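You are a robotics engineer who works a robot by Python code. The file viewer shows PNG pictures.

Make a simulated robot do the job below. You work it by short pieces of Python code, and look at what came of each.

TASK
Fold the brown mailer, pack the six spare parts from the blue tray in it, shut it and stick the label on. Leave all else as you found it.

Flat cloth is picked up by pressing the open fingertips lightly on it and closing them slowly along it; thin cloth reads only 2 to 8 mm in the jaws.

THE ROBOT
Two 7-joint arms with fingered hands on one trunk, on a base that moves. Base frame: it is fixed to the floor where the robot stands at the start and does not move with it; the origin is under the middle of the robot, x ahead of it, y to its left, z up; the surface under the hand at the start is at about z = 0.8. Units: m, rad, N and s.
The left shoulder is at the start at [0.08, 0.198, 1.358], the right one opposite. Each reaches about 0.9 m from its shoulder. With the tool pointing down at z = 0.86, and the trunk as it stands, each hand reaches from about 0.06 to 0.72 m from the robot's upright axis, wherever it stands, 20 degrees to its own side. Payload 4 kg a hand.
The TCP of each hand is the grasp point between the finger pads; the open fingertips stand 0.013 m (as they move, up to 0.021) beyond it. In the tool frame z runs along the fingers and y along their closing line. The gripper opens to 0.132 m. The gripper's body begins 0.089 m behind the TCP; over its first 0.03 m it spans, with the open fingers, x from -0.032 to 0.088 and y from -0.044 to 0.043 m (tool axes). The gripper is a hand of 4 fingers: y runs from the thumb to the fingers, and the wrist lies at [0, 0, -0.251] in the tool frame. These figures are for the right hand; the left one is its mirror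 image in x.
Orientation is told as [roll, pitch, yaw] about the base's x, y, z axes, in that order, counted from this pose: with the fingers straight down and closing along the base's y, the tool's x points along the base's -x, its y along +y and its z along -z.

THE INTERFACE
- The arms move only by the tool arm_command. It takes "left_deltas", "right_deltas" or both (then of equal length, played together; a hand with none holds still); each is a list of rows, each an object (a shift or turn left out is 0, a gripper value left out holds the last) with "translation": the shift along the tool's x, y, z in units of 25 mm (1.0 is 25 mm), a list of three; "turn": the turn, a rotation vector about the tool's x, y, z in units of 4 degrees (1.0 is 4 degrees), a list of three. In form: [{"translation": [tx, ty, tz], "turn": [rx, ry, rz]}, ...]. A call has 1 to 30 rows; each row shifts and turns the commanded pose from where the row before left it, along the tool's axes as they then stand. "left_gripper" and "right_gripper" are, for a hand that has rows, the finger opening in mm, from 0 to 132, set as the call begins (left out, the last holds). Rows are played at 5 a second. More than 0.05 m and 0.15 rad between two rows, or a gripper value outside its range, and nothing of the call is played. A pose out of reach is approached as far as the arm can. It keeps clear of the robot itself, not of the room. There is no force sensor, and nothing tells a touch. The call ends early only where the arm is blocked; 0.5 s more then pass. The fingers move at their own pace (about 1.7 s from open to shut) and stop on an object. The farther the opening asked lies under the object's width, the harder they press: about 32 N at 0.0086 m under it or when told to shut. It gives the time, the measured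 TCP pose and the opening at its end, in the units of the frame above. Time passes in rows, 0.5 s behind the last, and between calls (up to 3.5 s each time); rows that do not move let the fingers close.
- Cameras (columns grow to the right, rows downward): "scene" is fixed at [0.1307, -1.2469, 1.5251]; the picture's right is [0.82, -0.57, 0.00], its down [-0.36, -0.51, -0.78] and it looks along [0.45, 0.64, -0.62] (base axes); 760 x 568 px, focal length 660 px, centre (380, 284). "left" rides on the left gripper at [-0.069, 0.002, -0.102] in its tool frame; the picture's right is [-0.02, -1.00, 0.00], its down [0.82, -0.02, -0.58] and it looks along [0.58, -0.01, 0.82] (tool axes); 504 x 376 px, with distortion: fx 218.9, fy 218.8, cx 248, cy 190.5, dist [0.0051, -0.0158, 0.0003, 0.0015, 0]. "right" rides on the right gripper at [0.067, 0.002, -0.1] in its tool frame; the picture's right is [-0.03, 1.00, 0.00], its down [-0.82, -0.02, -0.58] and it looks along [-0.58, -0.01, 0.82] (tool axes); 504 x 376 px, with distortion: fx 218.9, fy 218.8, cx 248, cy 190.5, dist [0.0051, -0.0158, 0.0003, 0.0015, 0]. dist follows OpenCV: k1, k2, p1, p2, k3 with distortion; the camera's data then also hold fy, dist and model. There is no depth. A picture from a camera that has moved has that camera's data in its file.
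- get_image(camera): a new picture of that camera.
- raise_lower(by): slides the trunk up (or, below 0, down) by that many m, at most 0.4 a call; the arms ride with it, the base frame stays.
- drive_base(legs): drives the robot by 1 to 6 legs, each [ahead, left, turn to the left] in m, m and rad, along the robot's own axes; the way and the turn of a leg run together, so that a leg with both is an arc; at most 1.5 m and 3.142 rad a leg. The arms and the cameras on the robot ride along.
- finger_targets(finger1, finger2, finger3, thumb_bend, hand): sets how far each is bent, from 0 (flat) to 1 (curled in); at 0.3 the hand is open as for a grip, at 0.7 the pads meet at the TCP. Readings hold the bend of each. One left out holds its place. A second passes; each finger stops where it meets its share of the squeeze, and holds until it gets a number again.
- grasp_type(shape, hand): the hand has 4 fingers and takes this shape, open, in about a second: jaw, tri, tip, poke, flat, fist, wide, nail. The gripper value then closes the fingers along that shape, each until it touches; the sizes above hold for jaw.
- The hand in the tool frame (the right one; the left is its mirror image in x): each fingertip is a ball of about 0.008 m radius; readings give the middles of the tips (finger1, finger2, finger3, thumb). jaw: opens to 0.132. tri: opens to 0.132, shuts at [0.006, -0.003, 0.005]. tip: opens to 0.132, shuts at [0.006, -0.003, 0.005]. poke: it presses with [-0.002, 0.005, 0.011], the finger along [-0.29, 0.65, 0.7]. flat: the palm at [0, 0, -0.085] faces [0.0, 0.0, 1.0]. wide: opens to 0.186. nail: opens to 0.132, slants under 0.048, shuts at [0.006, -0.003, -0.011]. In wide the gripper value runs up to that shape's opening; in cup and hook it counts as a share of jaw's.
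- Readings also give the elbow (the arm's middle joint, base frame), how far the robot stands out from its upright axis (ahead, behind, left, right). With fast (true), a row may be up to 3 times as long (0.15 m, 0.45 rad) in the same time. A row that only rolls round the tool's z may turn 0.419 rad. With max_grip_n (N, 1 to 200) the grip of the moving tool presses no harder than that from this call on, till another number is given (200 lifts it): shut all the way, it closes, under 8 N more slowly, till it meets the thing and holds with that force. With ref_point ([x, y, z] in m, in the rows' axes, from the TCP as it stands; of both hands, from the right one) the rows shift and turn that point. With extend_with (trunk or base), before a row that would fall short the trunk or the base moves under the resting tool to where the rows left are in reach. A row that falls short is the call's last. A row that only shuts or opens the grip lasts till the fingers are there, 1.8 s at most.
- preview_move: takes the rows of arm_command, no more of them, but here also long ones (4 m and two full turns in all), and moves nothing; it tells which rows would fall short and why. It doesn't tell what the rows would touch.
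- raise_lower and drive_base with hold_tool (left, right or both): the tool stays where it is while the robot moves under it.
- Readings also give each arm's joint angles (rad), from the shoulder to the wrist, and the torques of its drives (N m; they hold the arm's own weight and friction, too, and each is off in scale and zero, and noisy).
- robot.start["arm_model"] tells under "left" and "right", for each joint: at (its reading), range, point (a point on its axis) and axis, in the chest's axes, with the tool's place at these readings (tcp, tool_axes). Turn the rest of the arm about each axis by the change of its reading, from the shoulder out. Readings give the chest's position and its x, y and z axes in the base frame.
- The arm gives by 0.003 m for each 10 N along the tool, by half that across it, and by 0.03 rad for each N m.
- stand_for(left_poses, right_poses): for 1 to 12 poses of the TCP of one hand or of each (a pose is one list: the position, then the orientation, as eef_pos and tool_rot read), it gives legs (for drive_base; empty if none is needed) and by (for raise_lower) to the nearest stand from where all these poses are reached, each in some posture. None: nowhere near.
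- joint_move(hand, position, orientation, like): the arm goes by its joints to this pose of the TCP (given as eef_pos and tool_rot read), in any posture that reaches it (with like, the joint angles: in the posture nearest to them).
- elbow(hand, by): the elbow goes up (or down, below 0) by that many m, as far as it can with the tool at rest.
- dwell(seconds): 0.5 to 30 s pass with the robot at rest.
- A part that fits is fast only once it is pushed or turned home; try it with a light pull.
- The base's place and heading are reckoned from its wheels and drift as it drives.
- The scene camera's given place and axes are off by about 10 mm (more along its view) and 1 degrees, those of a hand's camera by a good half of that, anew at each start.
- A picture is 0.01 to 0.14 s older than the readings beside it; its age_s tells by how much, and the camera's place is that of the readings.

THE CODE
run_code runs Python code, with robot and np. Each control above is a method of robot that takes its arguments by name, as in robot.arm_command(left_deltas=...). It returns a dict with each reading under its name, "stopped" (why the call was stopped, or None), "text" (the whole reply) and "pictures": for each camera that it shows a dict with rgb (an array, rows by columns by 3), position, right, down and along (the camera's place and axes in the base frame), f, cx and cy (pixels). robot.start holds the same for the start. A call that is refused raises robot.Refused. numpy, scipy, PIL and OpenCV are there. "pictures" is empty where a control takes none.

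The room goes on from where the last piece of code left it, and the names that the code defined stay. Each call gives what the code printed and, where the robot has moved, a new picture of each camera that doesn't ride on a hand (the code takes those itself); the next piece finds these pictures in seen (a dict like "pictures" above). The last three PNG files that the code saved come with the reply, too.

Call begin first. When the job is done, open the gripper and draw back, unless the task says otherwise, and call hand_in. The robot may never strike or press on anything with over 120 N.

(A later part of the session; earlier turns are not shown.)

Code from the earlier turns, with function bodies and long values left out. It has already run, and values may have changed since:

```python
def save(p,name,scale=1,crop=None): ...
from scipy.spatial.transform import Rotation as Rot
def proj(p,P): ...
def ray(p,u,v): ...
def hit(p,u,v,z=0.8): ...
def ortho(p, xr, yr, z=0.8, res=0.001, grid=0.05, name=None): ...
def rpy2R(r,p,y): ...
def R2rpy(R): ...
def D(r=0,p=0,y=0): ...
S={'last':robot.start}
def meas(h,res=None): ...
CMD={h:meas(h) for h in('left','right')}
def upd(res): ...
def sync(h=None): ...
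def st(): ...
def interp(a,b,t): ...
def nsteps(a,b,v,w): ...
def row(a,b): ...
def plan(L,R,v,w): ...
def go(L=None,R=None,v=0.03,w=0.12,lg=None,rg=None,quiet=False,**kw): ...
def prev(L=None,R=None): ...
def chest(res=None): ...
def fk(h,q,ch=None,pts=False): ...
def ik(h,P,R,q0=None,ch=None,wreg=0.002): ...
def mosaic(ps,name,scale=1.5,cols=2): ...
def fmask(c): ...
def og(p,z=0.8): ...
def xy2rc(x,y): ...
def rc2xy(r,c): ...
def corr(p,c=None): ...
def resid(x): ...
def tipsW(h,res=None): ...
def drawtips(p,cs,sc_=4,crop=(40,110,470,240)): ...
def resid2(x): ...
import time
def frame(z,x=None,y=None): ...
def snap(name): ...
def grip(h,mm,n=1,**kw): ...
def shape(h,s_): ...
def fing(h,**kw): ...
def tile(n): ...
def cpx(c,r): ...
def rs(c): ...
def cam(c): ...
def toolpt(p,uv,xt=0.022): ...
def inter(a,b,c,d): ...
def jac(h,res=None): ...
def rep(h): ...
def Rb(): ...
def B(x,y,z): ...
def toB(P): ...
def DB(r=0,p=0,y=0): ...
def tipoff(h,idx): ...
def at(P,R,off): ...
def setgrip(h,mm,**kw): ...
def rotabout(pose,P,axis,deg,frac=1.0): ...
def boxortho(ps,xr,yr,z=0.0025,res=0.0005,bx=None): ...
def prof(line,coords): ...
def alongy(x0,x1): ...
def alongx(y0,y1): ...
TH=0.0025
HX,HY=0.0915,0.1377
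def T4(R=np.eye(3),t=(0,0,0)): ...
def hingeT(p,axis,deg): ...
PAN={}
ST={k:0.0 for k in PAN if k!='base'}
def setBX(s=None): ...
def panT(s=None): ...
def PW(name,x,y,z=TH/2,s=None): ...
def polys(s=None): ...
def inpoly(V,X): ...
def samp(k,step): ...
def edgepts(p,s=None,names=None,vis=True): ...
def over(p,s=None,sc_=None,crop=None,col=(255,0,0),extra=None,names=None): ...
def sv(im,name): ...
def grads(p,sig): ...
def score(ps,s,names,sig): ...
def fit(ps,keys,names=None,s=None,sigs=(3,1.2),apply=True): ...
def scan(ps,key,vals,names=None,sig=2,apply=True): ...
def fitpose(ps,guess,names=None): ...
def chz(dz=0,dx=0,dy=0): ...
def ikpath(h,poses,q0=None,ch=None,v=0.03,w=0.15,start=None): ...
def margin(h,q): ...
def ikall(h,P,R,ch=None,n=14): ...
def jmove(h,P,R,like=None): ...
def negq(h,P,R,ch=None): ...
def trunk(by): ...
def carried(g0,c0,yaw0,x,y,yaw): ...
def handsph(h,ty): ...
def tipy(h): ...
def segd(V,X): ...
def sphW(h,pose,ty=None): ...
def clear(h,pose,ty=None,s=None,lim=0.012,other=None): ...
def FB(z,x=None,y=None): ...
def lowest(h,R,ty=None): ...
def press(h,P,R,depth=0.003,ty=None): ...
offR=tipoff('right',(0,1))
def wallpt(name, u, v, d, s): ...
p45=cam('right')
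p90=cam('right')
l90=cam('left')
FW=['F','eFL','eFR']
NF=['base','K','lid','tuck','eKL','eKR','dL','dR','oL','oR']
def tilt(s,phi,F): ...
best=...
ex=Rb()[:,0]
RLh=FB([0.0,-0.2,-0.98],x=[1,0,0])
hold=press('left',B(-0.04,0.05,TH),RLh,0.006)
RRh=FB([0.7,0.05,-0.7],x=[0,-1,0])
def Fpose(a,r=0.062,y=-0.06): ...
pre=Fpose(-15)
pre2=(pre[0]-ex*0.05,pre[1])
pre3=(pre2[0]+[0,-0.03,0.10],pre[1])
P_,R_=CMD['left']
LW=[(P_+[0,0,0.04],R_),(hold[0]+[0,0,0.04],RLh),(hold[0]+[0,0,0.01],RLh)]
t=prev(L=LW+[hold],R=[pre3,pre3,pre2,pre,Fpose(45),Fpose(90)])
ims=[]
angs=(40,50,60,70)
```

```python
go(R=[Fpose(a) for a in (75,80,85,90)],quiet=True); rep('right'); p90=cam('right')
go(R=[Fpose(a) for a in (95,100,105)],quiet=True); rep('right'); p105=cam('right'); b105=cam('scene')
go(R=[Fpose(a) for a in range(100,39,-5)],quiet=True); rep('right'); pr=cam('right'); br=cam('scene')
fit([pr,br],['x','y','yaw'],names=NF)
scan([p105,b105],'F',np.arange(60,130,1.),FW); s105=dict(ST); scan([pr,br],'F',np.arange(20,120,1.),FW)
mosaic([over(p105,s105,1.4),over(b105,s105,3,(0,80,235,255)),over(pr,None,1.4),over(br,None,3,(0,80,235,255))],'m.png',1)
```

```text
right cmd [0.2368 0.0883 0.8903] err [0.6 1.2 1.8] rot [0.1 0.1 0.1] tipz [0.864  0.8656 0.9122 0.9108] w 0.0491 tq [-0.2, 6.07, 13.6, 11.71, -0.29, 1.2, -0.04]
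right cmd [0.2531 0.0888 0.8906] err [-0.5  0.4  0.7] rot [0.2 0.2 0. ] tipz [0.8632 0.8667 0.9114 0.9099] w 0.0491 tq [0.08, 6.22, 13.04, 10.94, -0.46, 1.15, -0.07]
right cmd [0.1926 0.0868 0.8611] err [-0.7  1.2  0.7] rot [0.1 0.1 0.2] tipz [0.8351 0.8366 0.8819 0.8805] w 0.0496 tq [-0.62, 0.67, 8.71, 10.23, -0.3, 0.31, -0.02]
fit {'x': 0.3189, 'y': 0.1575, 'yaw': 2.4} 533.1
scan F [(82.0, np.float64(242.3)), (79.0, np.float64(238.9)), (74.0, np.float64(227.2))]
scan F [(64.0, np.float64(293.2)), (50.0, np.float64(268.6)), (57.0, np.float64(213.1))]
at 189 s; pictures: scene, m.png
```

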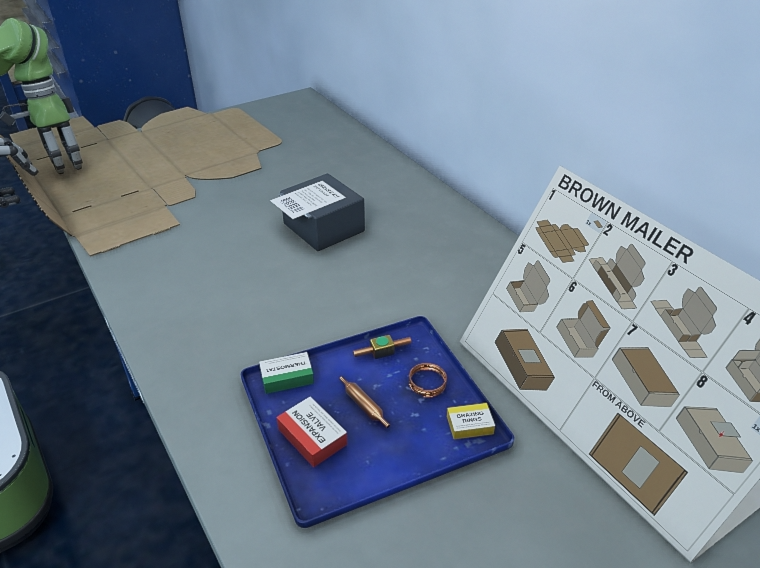

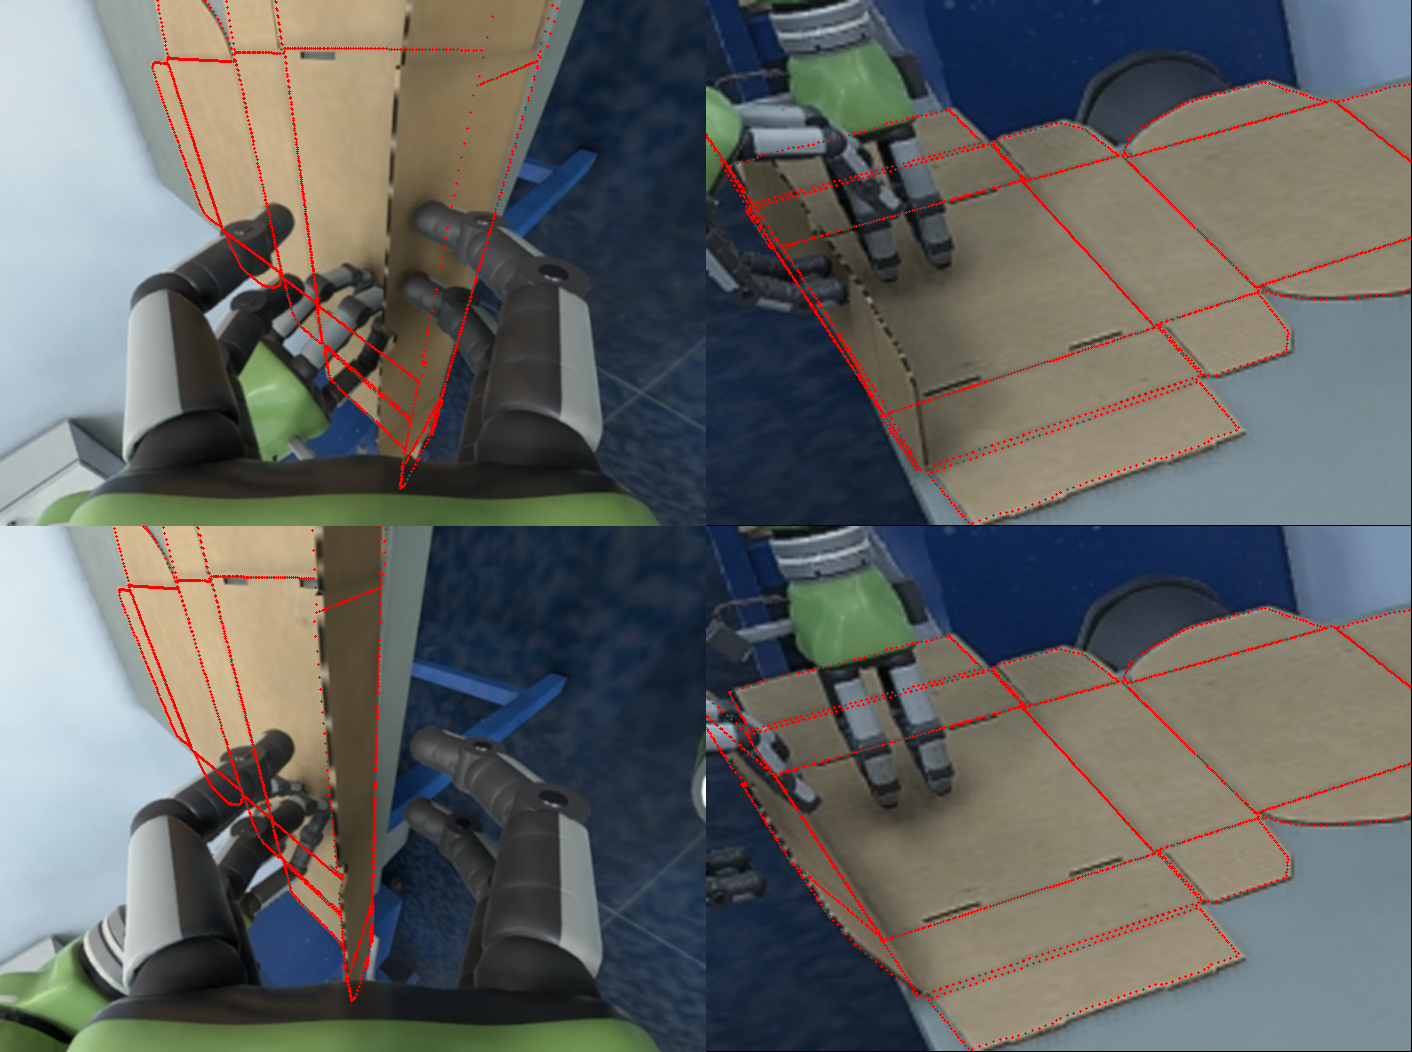

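```python
def samp2(k):
    P,Tn=samp(k,0.004); par,hp,ax,_=PAN[k]
    if par is None: return P,Tn
    d=np.abs((P[:,:2]-np.array(hp))@np.array([ax[1],-ax[0]])); m=d>0.004
    return (P[m],Tn[m]) if m.any() else (P,Tn)
SAMP={k:samp2(k) for k in PAN}
scan([p105,b105],'F',np.arange(60,130,1.),FW,apply=False)
ex=Rb()[:,0]; ey=Rb()[:,1]
RLh=FB([-0.1,-0.2,-0.98],x=[1,0,0]); hold=press('left',B(0.03,0.05,TH),RLh,0.003)
RRh=FB([0.7,0.05,-0.7],x=[0,-1,0])
for a in (90,120,135,150): print(a,clear('right',Fpose(a),s={**ST,'F':a},other=(hold,None)),clear('left',hold,s={**ST,'F':a}))
P_,R_=CMD['left']
go(L=[(P_+[0,0,0.02],R_),(hold[0]+[0,0,0.018],RLh)],quiet=True); go(L=hold,v=0.005,quiet=True); rep('left')
go(R=[Fpose(a) for a in range(45,136,6)],quiet=True); rep('right'); rep('left'); p1=cam('right'); b1=cam('scene')
upd(robot.dwell(seconds=2)); rep('right')
go(R=[Fpose(a) for a in range(129,62,-6)],quiet=True); rep('right'); pr=cam('right'); br=cam('scene')
fit([pr,br],['x','y','yaw'],names=NF)
scan([p1,b1],'F',np.arange(100,160,1.),FW); s1=dict(ST); scan([pr,br],'F',np.arange(60,130,1.),FW)
mosaic([over(p1,s1,1.4),over(b1,s1,3,(0,80,235,255)),over(pr,None,1.4),over(br,None,3,(0,80,235,255))],'m.png',1)
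```

```text
scan F [(103.0, np.float64(143.7)), (82.0, np.float64(134.9)), (73.0, np.float64(128.4))]
90 {'F': 'f0T -1'} {'base': 'f2T -3', 'table': 'f2T -1'}
120 {'F': 'f0T -1'} {'base': 'f2T -3', 'table': 'f2T -1'}
135 {'F': 'f0T -1'} {'base': 'f2T -3', 'table': 'f2T -1'}
150 {'F': 'f0T -0'} {'base': 'f2T -3', 'F': 'f0m 8', 'table': 'f2T -1'}
left cmd [0.3294 0.2043 0.8142] err [ 1.5 -0.2  4.1] rot [ 0.  -0.8  0.2] tipz [0.817  0.8129 0.8104 0.815 ] w 0.0001 tq [0.24, 15.59, 4.71, 5.83, -0.28, 0.22, 0.0]
right cmd [0.287  0.0959 0.8787] err [-0.3 -1.1  2.5] rot [ 0.   0.2 -0. ] tipz [0.8545 0.856  0.9012 0.8999] w 0.0485 tq [-0.28, 5.9, 11.22, 8.98, -0.17, 0.91, -0.07]
left cmd [0.3294 0.2043 0.8142] err [ 2.8 -1.4  3.9] rot [-0.2 -0.8  0.2] tipz [0.8168 0.8127 0.8102 0.8148] w 0.0001 tq [0.47, 13.75, 4.19, 5.19, -0.06, -0.44, 0.01]
right cmd [0.287  0.0959 0.8787] err [ 0.2 -1.1  3. ] rot [ 0.   0.1 -0. ] tipz [0.855  0.8557 0.9018 0.9004] w 0.0494 tq [-0.82, 5.4, 10.89, 8.19, -0.06, 0.53, -0.02]
right cmd [0.2134 0.0928 0.8793] err [-1.9 -0.5  1.2] rot [0.  0.1 0.1] tipz [0.8522 0.8545 0.9006 0.8992] w 0.0494 tq [-0.18, 2.14, 9.72, 9.73, -0.21, 0.38, -0.03]
fit {'x': 0.3272, 'y': 0.1597, 'yaw': 5.3} 435.7
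scan F [(131.0, np.float64(125.1)), (154.0, np.float64(71.1)), (114.0, np.float64(62.5))]
scan F [(89.0, np.float64(147.3)), (87.0, np.float64(138.4)), (74.0, np.float64(125.9))]
at 200 s; pictures: scene, m.png
```

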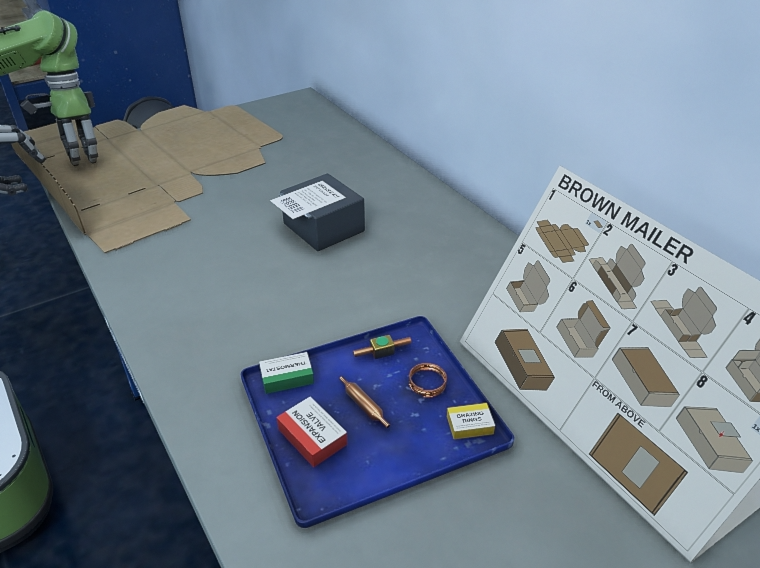

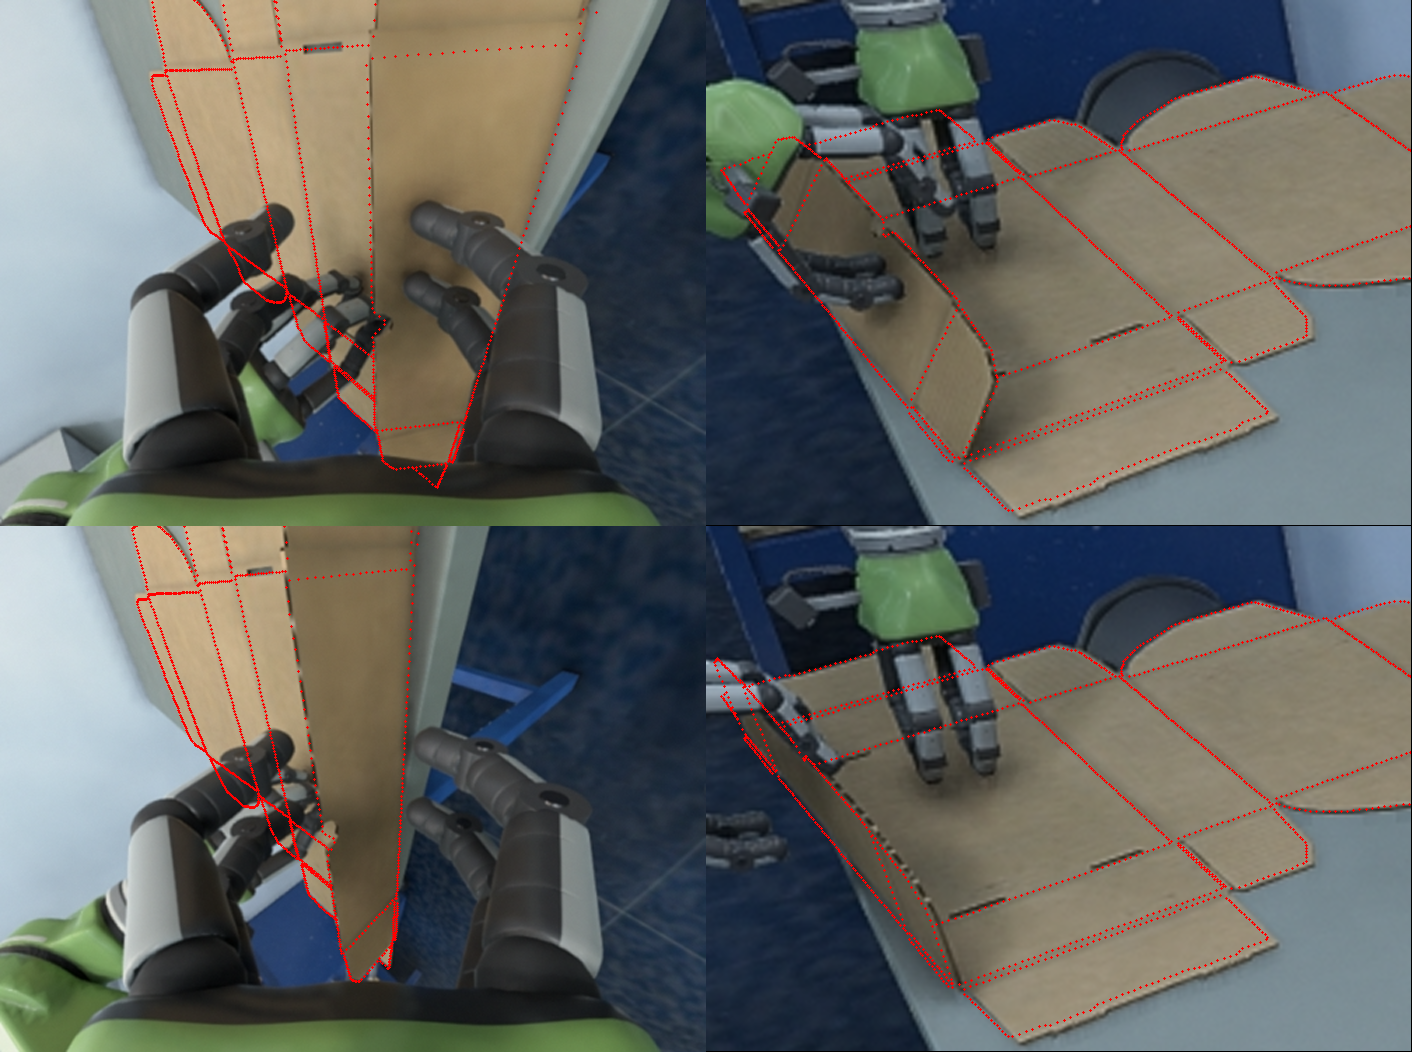

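```python
ST['F']=88
P_,R_=CMD['right']; PL_,RL_=CMD['left']
go(L=[(PL_+[0,0,0.05],RL_),(PL_+[0,0.05,0.14],RL_)],R=[(P_+[-0.03,0,0.03],R_),(P_+[-0.03,-0.1,0.10],R_)],quiet=True)
def PF(name,x,y,zt,yt,s,z=TH/2):
    T=panT(s)[name]; return (PW(name,x,y,z,s),T[:3,:3]@frame(zt,y=yt))
def chat(x,y,z,yaw=0): return (np.array([x,y,z]),Rot.from_euler('z',yaw,degrees=True).as_matrix())
def feas(h,poses,ch,q0):
    q=np.array(q0,float); worst=0; mm=9; qs=[]
    for P,R in poses:
        q,e=ik(h,P,R,q,ch); q,e=ik(h,P,R,q,ch); worst=max(worst,e); qs.append(q)
    m=np.array([margin(h,q) for q in qs]).min(0)
    return worst,m,qs
def Kpinch(a,beta,ys=1): return PF('dL',0.26,0.172,[np.sin(np.radians(beta)),-np.cos(np.radians(beta)),0],[0,0,ys],{**ST,'K':a})
res=[]
t0=time.time()
for bx,by,bz,byaw in [(-0.05,0.25,1.2,0),(-0.05,0.33,1.2,0),(0,0.33,1.2,-15),(0.0,0.4,1.2,-25),(0.0,0.4,1.27,-25),(-0.03,0.33,1.25,-15)]:
    for beta in (0,15):
        for ys in (1,-1):
            w_,m,qs=feas('left',[Kpinch(a,beta,ys) for a in (0,30,60,90,115,135)],chat(bx,by,bz,byaw),[0.4,0.4,0.2,0.7,2.2,-2,-1.2 if ys==1 else 1.9])
            print(bx,by,bz,byaw,beta,ys,round(w_,4),np.round(m,2),np.round([qs[0][6],qs[-1][6]],2))
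print(time.time()-t0)
```

```text
-0.05 0.25 1.2 0 0 1 0.0162 [1.35 0.86 0.24 0.29 0.1  0.26 0.46] [-1.39 -2.54]
-0.05 0.25 1.2 0 0 -1 0.0162 [1.35 0.86 0.24 0.29 0.1  0.26 1.23] [1.75 0.6 ]
-0.05 0.25 1.2 0 15 1 0.0227 [1.46 1.07 0.24 0.55 0.02 0.32 0.36] [-1.31 -2.65]
-0.05 0.25 1.2 0 15 -1 0.0227 [1.46 1.07 0.24 0.55 0.02 0.32 1.17] [1.84 0.49]
-0.05 0.33 1.2 0 0 1 0.0074 [1.65 0.79 0.24 0.29 0.55 0.77 0.07] [-1.47 -2.94]
-0.05 0.33 1.2 0 0 -1 0.0073 [1.65 0.79 0.24 0.29 0.55 0.77 1.31] [1.67 0.2 ]
-0.05 0.33 1.2 0 15 1 0.0 [1.7  0.81 0.66 0.72 0.25 0.6  0.05] [-1.36 -2.95]
-0.05 0.33 1.2 0 15 -1 0.0 [1.7  0.81 0.66 0.72 0.25 0.59 1.22] [1.78 0.19]
0 0.33 1.2 -15 0 1 0.0 [1.07 0.39 0.74 0.42 0.09 0.18 0.37] [-1.06 -2.63]
0 0.33 1.2 -15 0 -1 0.0 [1.07 0.39 0.75 0.43 0.09 0.18 0.92] [2.08 0.51]
0 0.33 1.2 -15 15 1 0.0125 [1.25 0.6  0.37 0.39 0.02 0.29 0.28] [-1.17 -2.72]
0 0.33 1.2 -15 15 -1 0.0125 [1.25 0.6  0.38 0.4  0.02 0.29 1.03] [1.97 0.42]
0.0 0.4 1.2 -25 0 1 0.0028 [1.11 0.4  0.25 0.06 0.45 0.6  0.02] [-1.08 -2.98]
0.0 0.4 1.2 -25 0 -1 0.0 [1.13 0.28 0.71 0.31 0.48 0.63 0.95] [2.06 0.09]
0.0 0.4 1.2 -25 15 1 0.0002 [1.24 0.5  0.37 0.34 0.23 0.53 0.02] [-1.22 -2.98]
0.0 0.4 1.2 -25 15 -1 0.0 [1.24 0.44 0.72 0.53 0.23 0.52 1.08] [1.92 0.13]
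0.0 0.4 1.27 -25 0 1 0.0188 [1.   0.43 0.24 0.28 0.34 0.35 0.02] [-1.36 -2.98]
0.0 0.4 1.27 -25 0 -1 0.0 [1.13 0.35 0.6  0.52 0.52 0.63 1.22] [ 1.78 -0.12]
0.0 0.4 1.27 -25 15 1 0.0132 [1.18 0.56 0.24 0.51 0.14 0.31 0.02] [-1.45 -2.98]
0.0 0.4 1.27 -25 15 -1 0.0 [1.24 0.51 0.66 0.76 0.25 0.46 1.31] [ 1.69 -0.03]
-0.03 0.33 1.25 -15 0 1 0.0 [1.16 0.56 0.38 0.38 0.29 0.37 0.11] [-1.44 -2.9 ]
-0.03 0.33 1.25 -15 0 -1 0.0 [1.16 0.56 0.39 0.38 0.29 0.37 1.3 ] [1.7  0.25]
-0.03 0.33 1.25 -15 15 1 0.0001 [1.27 0.2  0.44 0.81 0.02 0.09 0.02] [-1.39 -2.98]
-0.03 0.33 1.25 -15 15 -1 0.0001 [1.27 0.2  0.44 0.81 0.02 0.09 1.25] [1.75 0.16]
7.232141733169556
at 201 s; pictures: scene
```

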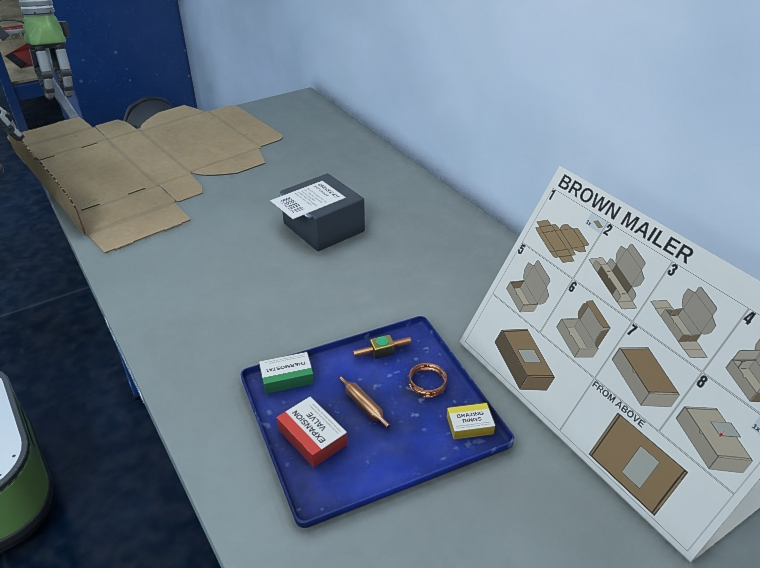

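```python
CH=chat(-0.05,0.35,1.21,0)
w_,m,qs=feas('left',[Kpinch(a,10,-1) for a in (0,30,60,90,115,135)],CH,[0.4,0.4,0.2,0.7,2.2,-2,1.9]); print(w_,np.round(m,2))
def tdir(tilt,head): 
    t,h=np.radians([tilt,head]); return np.array([np.sin(t)*np.cos(h),np.sin(t)*np.sin(h),-np.cos(t)])
def TR(tilt,head,spin=0,h='right'):
    # tool leans by tilt toward heading (box frame); spin 0: camera underneath/behind; +90 turns it about the tool's z
    z=tdir(tilt,head); hd=np.array([np.cos(np.radians(head)),np.sin(np.radians(head)),0]); x=-hd if h=='right' else hd
    if tilt>80: x=np.array([0,0,-1.]) if h=='right' else np.array([0,0,1.])
    return Rb()@frame(z,x=x)@Rot.from_euler('z',spin,degrees=True).as_matrix()
QR0=[0.2,-0.3,1.0,1.5,1.2,-2.3,-1.0]; QL0=[0.2,-0.3,1.0,1.5,1.2,-2.3,-0.5]
for pt,states in (((0.04,-0.04),(0,45,80)),((-0.02,-0.185),(45,90,135))):
  for tilt,head,spin in [(30,0,0),(30,45,0),(30,45,-45),(35,70,-90),(35,70,90),(40,20,0),(40,45,-45),(45,45,-90),(45,60,-90)]:
    R=TR(tilt,head,spin); hp=press('right',B(*pt,TH),R,0.003,ty=0.005)
    w_,m,qs=feas('right',[hp],CH,QR0); cl={}
    for a in states: cl.update({k+str(a):v for k,v in clear('right',hp,0.005,{**ST,'K':a},other=(Kpinch(a,10,-1),0.006)).items() if k not in('base','table','oR')})
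    print(pt,tilt,head,spin,round(w_,4),np.round(qs[0],2),round(m.min(),2),cl)
```

```text
4.81880519199203e-08 [1.75 0.77 0.56 0.55 0.43 0.76 1.29]
(0.04, -0.04) 30 0 0 0.0 [ 0.19 -0.65  0.77  1.98  0.77 -1.95 -1.18] 0.5 {'F0': 'cam 10', 'F45': 'cam 10', 'F80': 'cam 10'}
(0.04, -0.04) 30 45 0 0.0 [ 0.41 -0.48  0.84  1.73  1.45 -2.41 -1.72] 0.45 {'K80': 'f2d 9'}
(0.04, -0.04) 30 45 -45 0.0 [ 0.4  -0.43  0.68  1.88  1.5  -2.48 -2.42] 0.38 {}
(0.04, -0.04) 35 70 -90 0.0441 [ 0.38  0.1  -0.21  2.31  1.98 -2.84 -2.98] 0.02 {'lid80': 'cam 11'}
(0.04, -0.04) 35 70 90 0.0 [ 0.43 -0.5   1.24  1.14  1.62 -2.49 -0.55] 0.38 {'K0': 'f2T 4', 'K45': 'f2T 4', 'K80': 'f1d -0', 'lid80': 'f1m 10'}
(0.04, -0.04) 40 20 0 0.0 [ 0.44 -0.65  0.69  1.99  1.12 -1.88 -1.73] 0.5 {'F0': 'cam 8', 'F45': 'cam 8', 'F80': 'cam 8'}
(0.04, -0.04) 40 45 -45 0.0 [ 0.48 -0.41  0.64  1.84  1.54 -2.29 -2.61] 0.39 {'K80': 'f3d 6'}
(0.04, -0.04) 45 45 -90 0.0267 [ 0.52  0.06 -0.21  2.36  1.93 -2.67 -2.98] 0.02 {}
(0.04, -0.04) 45 60 -90 0.02 [ 0.52  0.1  -0.21  2.27  2.16 -2.84 -2.98] 0.02 {}
(-0.02, -0.185) 30 0 0 0.0 [ 0.81 -0.55  0.79  1.87  1.17 -2.18 -1.57] 0.6 {'tR45': 'f3d 6', 'iR45': 'f3d 9', 'eFR45': 'cam 10', 'tR90': 'f3d 6', 'iR90': 'f3d 9', 'eFR90': 'cam 10', 'tR135': 'f3d 6', 'iR135': 'f3d 9', 'eFR135': 'cam 10', 'dR135': 'wrist -19'}
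(-0.02, -0.185) 30 45 0 0.0 [ 0.87 -0.4   1.01  1.4   1.8  -2.78 -1.83] 0.08 {'tR45': 'f3d 7', 'iR45': 'f3d 11', 'tR90': 'f3d 7', 'iR90': 'f3d 11', 'tR135': 'f3d 7', 'iR135': 'f3d 11', 'dR135': 'palm -7'}
(-0.02, -0.185) 30 45 -45 0.0 [ 0.88 -0.43  0.99  1.47  1.87 -2.84 -2.56] 0.02 {'eFR45': 'f1p 7', 'eFR90': 'f1p 7', 'eFR135': 'f1p 7', 'dR135': 'palm -15'}
(-0.02, -0.185) 35 70 -90 0.1269 [ 0.75  0.12 -0.21  2.29  2.01 -2.84 -2.98] 0.02 {'tR45': 'f0m 11', 'eFR45': 'f1p 11', 'tR90': 'f0m 11', 'eFR90': 'f1p 11', 'tR135': 'f0m 11', 'eFR135': 'f1p 11', 'dR135': 'palm -18'}
(-0.02, -0.185) 35 70 90 0.0 [ 0.82 -0.36  1.44  0.66  1.75 -2.74 -0.77] 0.12 {'tR45': 'f2m 5', 'iR45': 'f2m 9', 'tR90': 'f2m 5', 'iR90': 'f2m 9', 'tR135': 'f2m 5', 'iR135': 'f2m 9', 'eKR135': 'f1m 3', 'dR135': 'palm -15'}
(-0.02, -0.185) 40 20 0 0.0 [ 0.99 -0.48  0.78  1.73  1.57 -2.32 -1.88] 0.54 {'tR45': 'f3d 4', 'iR45': 'f3d 7', 'eFR45': 'f0p -2', 'tR90': 'f3d 4', 'iR90': 'f3d 7', 'eFR90': 'f0p -2', 'tR135': 'f3d 4', 'iR135': 'f3d 7', 'eFR135': 'f0p -2', 'dR135': 'nub -11'}
(-0.02, -0.185) 40 45 -45 0.0 [ 0.93 -0.28  0.75  1.54  2.06 -2.84 -2.52] 0.02 {'eFR45': 'palm 11', 'eFR90': 'palm 11', 'eFR135': 'palm 11', 'eKR135': 'f3m 11', 'dR135': 'f2p -11'}
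(-0.02, -0.185) 45 45 -90 0.0487 [ 0.94  0.12 -0.21  2.24  2.17 -2.84 -2.98] 0.02 {'tR45': 'f0m 9', 'iR45': 'f0m 12', 'eFR45': 'palm -11', 'tR90': 'f0m 9', 'iR90': 'f0m 12', 'eFR90': 'palm -11', 'tR135': 'f0m 9', 'iR135': 'f0m 12', 'eFR135': 'palm -11', 'dR135': 'palm -1'}
(-0.02, -0.185) 45 60 -90 0.0941 [ 0.89  0.14 -0.21  2.21  2.2  -2.84 -2.98] 0.02 {'tR45': 'f0m 8', 'iR45': 'f0m 9', 'eFR45': 'f1p -1', 'tR90': 'f0m 8', 'iR90': 'f0m 9', 'eFR90': 'f1p -1', 'tR135': 'f0m 8', 'iR135': 'f0m 9', 'eFR135': 'f1p -1', 'dR135': 'palm 0'}
at 201 s; pictures: none, as the robot has not moved
```

```python
go(L=([0.25,0.45,1.05],TR(55,-30,0,'left')),R=([0.16,-0.05,1.06],TR(50,15,0)),rg=0)
x_,y_,_=S['last']['robot x, y, heading']
r_=upd(robot.drive_base(legs=[[0,0.35-y_,0],[-0.05-x_,0,0]])); sync(); print(r_['robot x, y, heading'],r_['chest position'])
r_=upd(robot.raise_lower(by=1.21-r_['chest position'][2])); sync(); st()
pk_=Kpinch(0,10,-1); pre=(pk_[0]-pk_[1][:,2]*0.075,pk_[1])
mid=([0.48,0.52,0.92],frame([0.45,-0.7,-0.5],y=[0,0.5,-0.7]))
print(ikpath('left',[mid,pre]))
t=prev(L=[mid,pre,pk_])
a=cam('left'); c=cam('right'); sv(over(a),'l.png'); sv(over(c),'r.png')
```

```text
left [0.31   0.3033 0.9803] rpy [ 12.    9.7 177. ] err mm [  60.  -146.7  -69.7] deg [ 0.7 46.4 14. ] grip 0.0001 q [-0.01 -0.1   1.03  1.23  1.35 -2.65 -0.41]
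right [ 0.179  -0.0144  0.9978] rpy [-42.1 -15.1  84.1] err mm [ 19.   35.6 -62.2] deg [-49.   -8.1  36.9] grip 0.007 q [ 0.07 -0.74  0.49  2.47  0.71 -1.76 -2.41]
[-0.0569, 0.3447, 0.002] [-0.053, 0.346, 1.3185]
left [0.4773 0.4865 0.8711] rpy [ 11.7   9.7 176.7] err mm [0. 0. 0.] deg [0. 0. 0.] grip 0.0001 q [-0.01 -0.1   1.03  1.23  1.34 -2.65 -0.41]
right [0.3451 0.1676 0.8896] rpy [-42.4 -15.3  84. ] err mm [0. 0. 0.] deg [0. 0. 0.] grip 0.0004 q [ 0.07 -0.73  0.48  2.47  0.71 -1.75 -2.42]
[([0.4, 0.48, -0.21, 2.11, 2.23, -2.78, -2.98], np.float64(0.0496)), ([0.31, 0.64, -0.21, 1.34, 2.55, -2.84, -2.98], np.float64(0.1686))]
left hand would fall short: row 1, 2, 3 (row 1: joint 7 at its end (1 is at the shoulder); short by 0.013 m and 0.646 rad; another posture of the arm reaches the last pose; with extend_with the robot looks for a place from which the rows are in reach)
left fingertips at the last pose, as now bent (base frame): [[0.59, 0.355, 0.796], [0.556, 0.345, 0.795], [0.556, 0.345, 0.804], [0.59, 0.355, 0.806]]
at 209 s; pictures: scene, l.png, r.png
```

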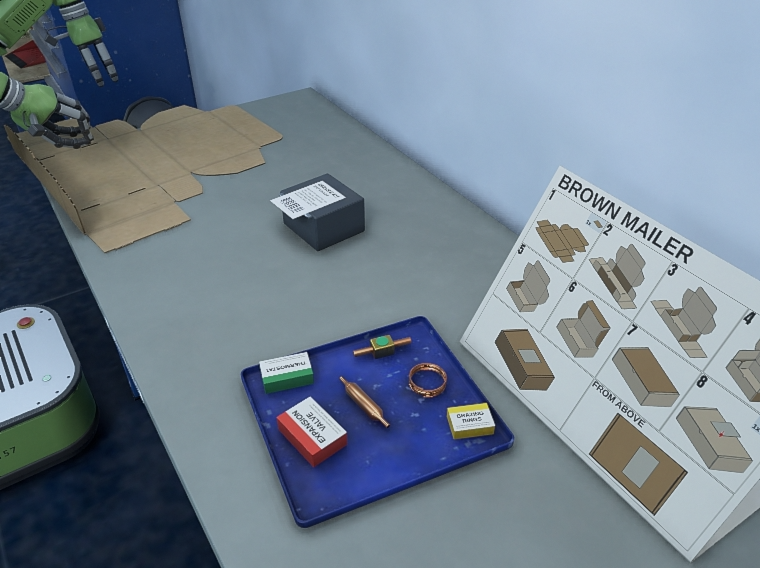

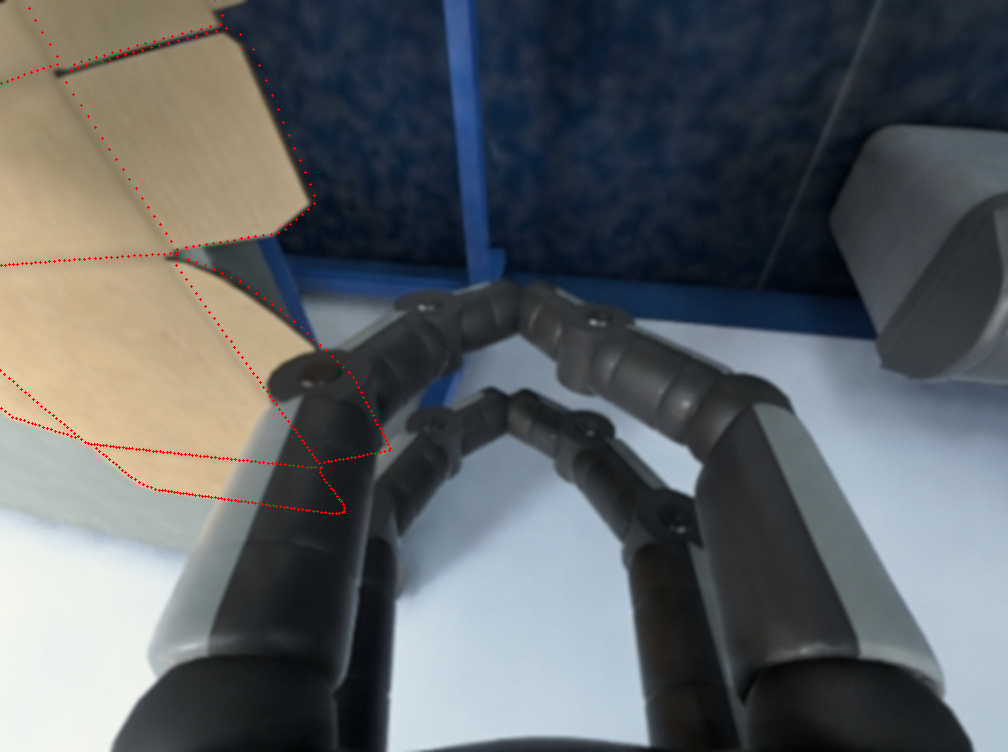

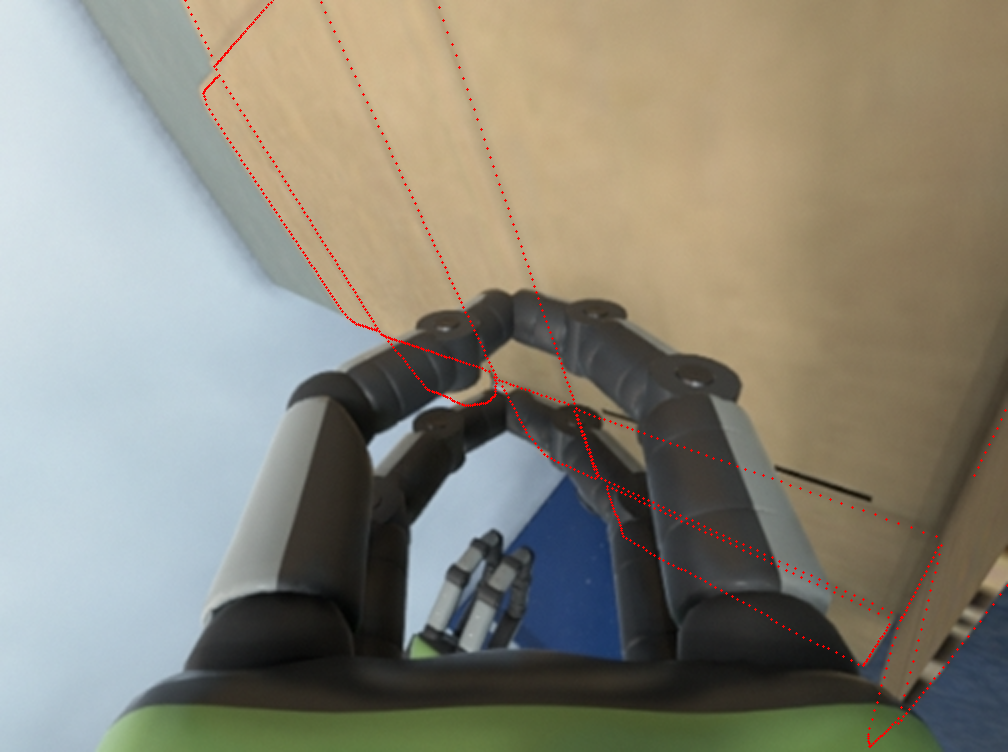

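```python
class Short(Exception): pass
def go(L=None,R=None,v=0.03,w=0.12,lg=None,rg=None,quiet=False,tol=0.02,check=True,**kw):
    if L is None and lg is not None: L=(None,None)
    if R is None and rg is not None: R=(None,None)
    seq=plan(L,R,v,w); N=len(next(iter(seq.values())))-1
    for s in range(0,N,30):
        e=min(N,s+30); a={}
        for h in seq: a[h+'_deltas']=[row(seq[h][i],seq[h][i+1]) for i in range(s,e)]
        if check and 'extend_with' not in kw:
            t=robot.preview_move(**a)['text']
            if 'every row is in reach' not in t: raise Short('preview: '+t[:500])
        a.update(kw)
        if lg is not None and s==0: a['left_gripper']=lg
        if rg is not None and s==0: a['right_gripper']=rg
        res=upd(robot.arm_command(**a))
        for h in seq: CMD[h]=seq[h][e]
        bad=[h for h in seq if np.linalg.norm(meas(h)[0]-CMD[h][0])>tol or Rot.from_matrix(meas(h)[1]@CMD[h][1].T).magnitude()>0.12]
        extra=[l_ for l_ in res['text'].split('\n') if 'short' in l_ or 'block' in l_]
        if res['stopped'] or bad or extra:
            print(extra); st()
            for h in seq: sync(h)
            raise Short('ended short %s'%bad)
    if not quiet: st()
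    return True
print(clear('right',meas('right'),lim=0.04),clear('left',meas('left'),lim=0.04))
go(R=([0.36,0.13,0.95],TR(45,20,30)),L=([0.47,0.52,0.92],TR(45,-45,0,'left')))
print(ikpath('left',[([0.47,0.52,0.92],TR(50,-55,60,'left')),([0.50,0.50,0.90],TR(60,-70,90,'left')),pre]))
print(ikpath('left',[([0.47,0.52,0.92],TR(50,-55,-60,'left')),([0.50,0.50,0.90],TR(60,-70,-90,'left')),pre]))
```

```text
{'F': 'f0p 38'} {}
Traceback (most recent call last):
  File "code49", line 27, in <module>
    go(R=([0.36,0.13,0.95],TR(45,20,30)),L=([0.47,0.52,0.92],TR(45,-45,0,'left')))
    ~~^^^^^^^^^^^^^^^^^^^^^^^^^^^^^^^^^^^^^^^^^^^^^^^^^^^^^^^^^^^^^^^^^^^^^^^^^^^^
  File "code49", line 12, in go
    if 'every row is in reach' not in t: raise Short('preview: '+t[:500])
                                         ^^^^^^^^^^^^^^^^^^^^^^^^^^^^^^^^
Short: preview: right hand would fall short: row 1, 2, 3, 4, 5, 6, 7, 9 (row 1: the arm would meet the robot's body; short by 0.006 m and 0.122 rad; another posture of the arm reaches the last pose; with extend_with the robot looks for a place from which the rows are in reach)
left fingertips at the last pose, as now bent (base frame): [[0.461, 0.523, 0.904], [0.481, 0.505, 0.929], [0.486, 0.512, 0.928], [0.467, 0.531, 0.904]]
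right fingertips at the last pose, as now bent (base frame): [[0.35, 0.142, 0.937], [
at 209 s; pictures: scene
```

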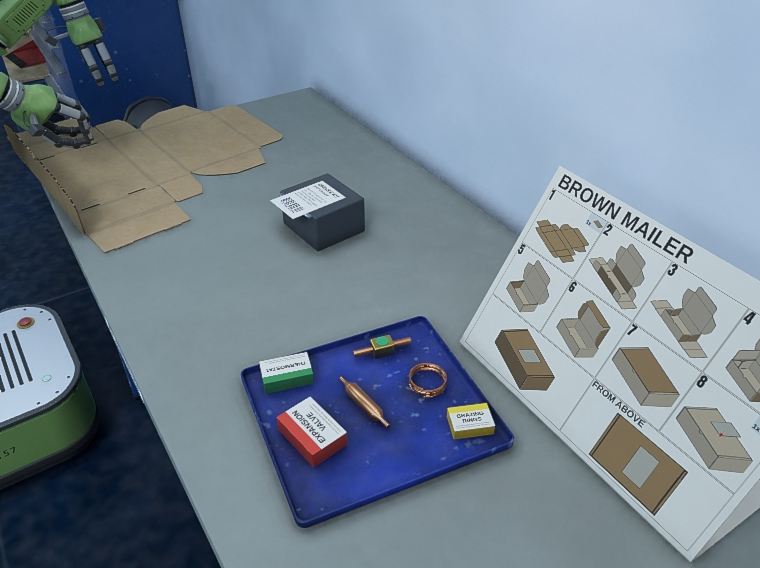

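```python
print(S['last']['right_elbow'],S['last']['chest position'],S['last']['stands out'])
P_,R_=CMD['right']
go(R=[(P_+[0.06,-0.02,0.02],R_),([0.42,0.11,0.93],TR(40,35,0))],L=([0.47,0.52,0.92],TR(45,-45,0,'left')))
print(S['last']['right_elbow'])
print(ikpath('left',[([0.47,0.52,0.92],TR(50,-55,60,'left')),([0.50,0.50,0.90],TR(60,-70,90,'left')),pre]))
print(ikpath('left',[([0.47,0.52,0.92],TR(50,-55,-60,'left')),([0.50,0.50,0.90],TR(60,-70,-90,'left')),pre]))
```

```text
[-0.0948, 0.1574, 0.9121] [-0.0548, 0.3458, 1.212] [0.563, 0.275, 0.275, 0.286]
["right hand out of reach, approached as far as the arm can: row 1 (row 1: the arm would meet the robot's body; short by 0.008 m and 0.0 rad)"]
left [0.4769 0.4908 0.8779] rpy [ 11.6  15.  172.2] err mm [  6.9 -29.2 -42.1] deg [ 2.7 31.7 25.3] grip 0.0001 q [ 0.01 -0.14  1.01  1.34  1.3  -2.58 -0.57]
right [0.348  0.1696 0.8891] rpy [-42.4 -15.2  83.9] err mm [-72.   59.6 -40.9] deg [-38.6 -22.4  21.6] grip 0.0004 q [ 0.07 -0.71  0.46  2.47  0.71 -1.76 -2.41]
Traceback (most recent call last):
  File "code50", line 4, in <module>
    go(R=[(P_+[0.06,-0.02,0.02],R_),([0.42,0.11,0.93],TR(40,35,0))],L=([0.47,0.52,0.92],TR(45,-45,0,'left')))
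    ~~^^^^^^^^^^^^^^^^^^^^^^^^^^^^^^^^^^^^^^^^^^^^^^^^^^^^^^^^^^^^^^^^^^^^^^^^^^^^^^^^^^^^^^^^^^^^^^^^^^^^^^^
  File "code49", line 23, in go
    raise Short('ended short %s'%bad)
Short: ended short ['left', 'right']
at 210 s; pictures: scene
```

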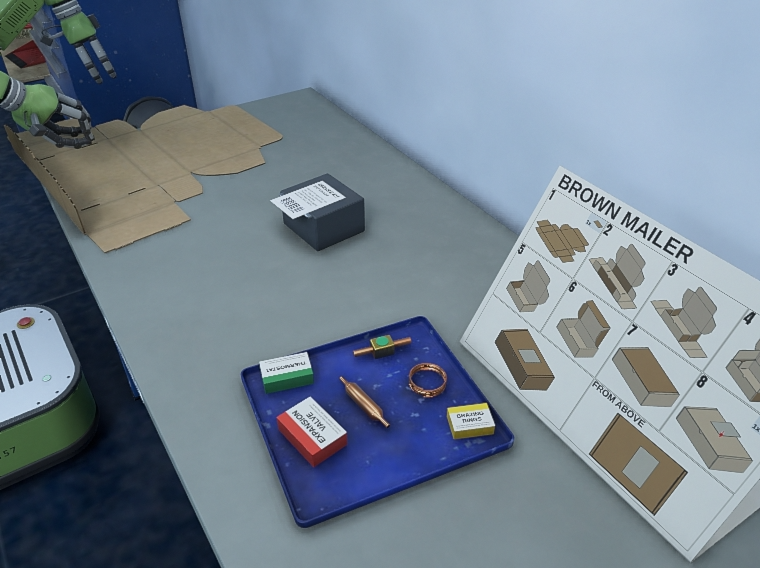

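```python
P_,R_=CMD['right']
go(R=(P_+[0.09,0.01,0.03],R_)); print(S['last']['right_elbow'])
go(R=([0.43,0.12,0.93],TR(40,35,0))); print(S['last']['right_elbow'])
go(L=([0.47,0.52,0.92],TR(45,-45,0,'left')))
print(ikpath('left',[([0.47,0.52,0.92],TR(50,-55,60,'left')),([0.50,0.50,0.90],TR(60,-70,90,'left')),pre]))
print(ikpath('left',[([0.47,0.52,0.92],TR(50,-55,-60,'left')),([0.50,0.50,0.90],TR(60,-70,-90,'left')),pre]))
```

```text
left [0.477  0.4912 0.8768] rpy [ 11.5  14.9 172.4] err mm [ 0.1  0.4 -1.1] deg [0.1 0.1 0.2] grip 0.0001 q [ 0.01 -0.14  0.99  1.35  1.29 -2.56 -0.59]
right [0.4379 0.1788 0.9195] rpy [-42.3 -15.2  83.9] err mm [-0.1 -0.8  0.4] deg [0.  0.1 0. ] grip 0.0004 q [ 0.   -0.43  0.64  2.16  0.76 -1.95 -2.24]
[0.0221, 0.1499, 0.9036]
left [0.4755 0.4911 0.8775] rpy [ 11.5  15.  172.4] err mm [-1.4  0.3 -0.4] deg [ 0.1 -0.   0.2] grip 0.0001 q [ 0.01 -0.14  1.    1.35  1.3  -2.57 -0.58]
right [0.4296 0.1187 0.929 ] rpy [  0.1 -39.7  40.3] err mm [-0.4 -1.3 -1. ] deg [-0.1  0.3  0.1] grip 0.0004 q [ 0.45 -0.45  1.09  1.65  1.58 -2.41 -1.46]
[0.0749, 0.1267, 0.9489]
left [0.4685 0.5197 0.9193] rpy [-1.000e-01  4.480e+01  1.407e+02] err mm [-1.5 -0.3 -0.7] deg [0.2 0.1 0.5] grip 0.0001 q [ 0.28 -0.24  0.74  1.83  1.41 -2.2  -1.45]
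right [0.4277 0.1203 0.9295] rpy [ -0.2 -39.8  40.4] err mm [-2.3  0.3 -0.5] deg [-0.3  0.1  0. ] grip 0.0004 q [ 0.44 -0.45  1.11  1.65  1.59 -2.43 -1.44]
Traceback (most recent call last):
  File "code51", line 6, in <module>
    print(ikpath('left',[([0.47,0.52,0.92],TR(50,-55,60,'left')),([0.50,0.50,0.90],TR(60,-70,90,'left')),pre]))
          ~~~~~~^^^^^^^^^^^^^^^^^^^^^^^^^^^^^^^^^^^^^^^^^^^^^^^^^^^^^^^^^^^^^^^^^^^^^^^^^^^^^^^^^^^^^^^^^^^^^^
  File "code28", line 8, in ikpath
    n=nsteps(cur,tg,v,w); worst=0
  File "code3", line 24, in nsteps
    return max(1,int(np.ceil(np.linalg.norm(b[0]-a[0])/v-1e-6)),int(np.ceil(Rot.from_matrix(b[1]@a[1].T).magnitude()/w-1e-6)))
                                            ~~~~^~~~~
TypeError: unsupported operand type(s) for -: 'list' and 'list'
at 216 s; pictures: scene
```

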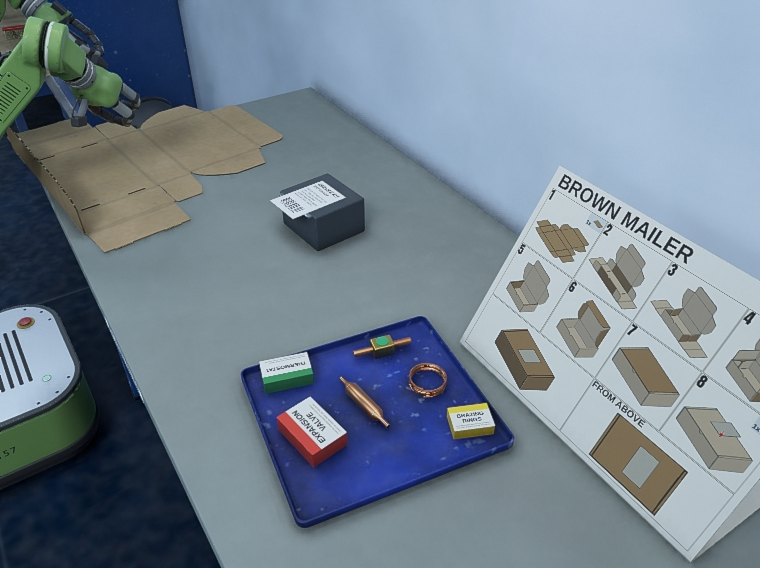

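```python
_ikpath=ikpath
def ikpath(h,poses,**kw): return _ikpath(h,[(np.array(p,float),R) for p,R in poses],**kw)
W=[([0.48,0.52,0.92],TR(50,-55,-70,'left')),([0.52,0.50,0.90],TR(62,-70,-110,'left')),([0.54,0.47,0.87],TR(70,-78,-90,'left'))]
print(ikpath('left',W+[pre])); print(np.round(pre[1],2),np.round(W[-1][1],2))
```

```text
[([0.36, -0.28, 0.93, 1.54, 1.56, -2.15, -0.5], np.float64(0.0)), ([0.37, -0.07, 0.85, 1.14, 1.79, -2.07, -0.18], np.float64(0.0)), ([0.33, 0.14, 0.61, 0.98, 1.91, -2.03, -0.76], np.float64(0.0)), ([0.27, 0.49, 0.47, 0.05, 2.19, -1.91, 1.63], np.float64(0.0))]
[[-0.96  0.    0.26]
 [-0.26  0.   -0.96]
 [ 0.   -1.    0.  ]] [[ 0.95  0.1   0.28]
 [ 0.3  -0.33 -0.9 ]
 [ 0.    0.94 -0.34]]
at 216 s; pictures: none, as the robot has not moved
```

```python
W=[([0.48,0.53,0.93],TR(50,-55,-70,'left')),([0.51,0.52,0.92],TR(60,-65,-170,'left')),([0.54,0.48,0.88],TR(70,-75,-270,'left'))]
print(ikpath('left',W+[pre]))
go(L=W,w=0.14,lg=50)
a=cam('left'); c=cam('right'); b=cam('scene')
fit([a,c],['x','y','yaw'],names=NF); fit([b],['x','y','yaw'],names=NF,apply=False)
sv(over(a),'l.png'); sv(over(c),'r.png')
```

```text
[([0.38, -0.27, 0.96, 1.51, 1.6, -2.19, -0.47], np.float64(0.0)), ([0.41, -0.26, 1.17, 1.02, 1.72, -2.03, 0.87], np.float64(0.0)), ([0.35, -0.07, 1.2, 0.43, 1.83, -1.9, 2.18], np.float64(0.0)), ([0.27, 0.45, 0.42, 0.21, 2.19, -1.91, 1.7], np.float64(0.0))]
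left [0.5416 0.4815 0.8801] rpy [-70.    0.2  20.7] err mm [1.6 1.5 0.1] deg [-0.1  0.2  0.4] grip 0.0503 q [ 0.35 -0.07  1.21  0.43  1.83 -1.9   2.18]
right [0.4277 0.1204 0.9295] rpy [ -0.1 -39.7  40.6] err mm [-2.3  0.4 -0.5] deg [-0.3  0.2  0.2] grip 0.0004 q [ 0.44 -0.46  1.12  1.64  1.58 -2.42 -1.45]
fit {'x': 0.3302, 'y': 0.1568, 'yaw': 5.0} 516.7
fit {'x': 0.3282, 'y': 0.1565, 'yaw': 5.4} 240.0
at 223 s; pictures: scene, l.png, r.png
```

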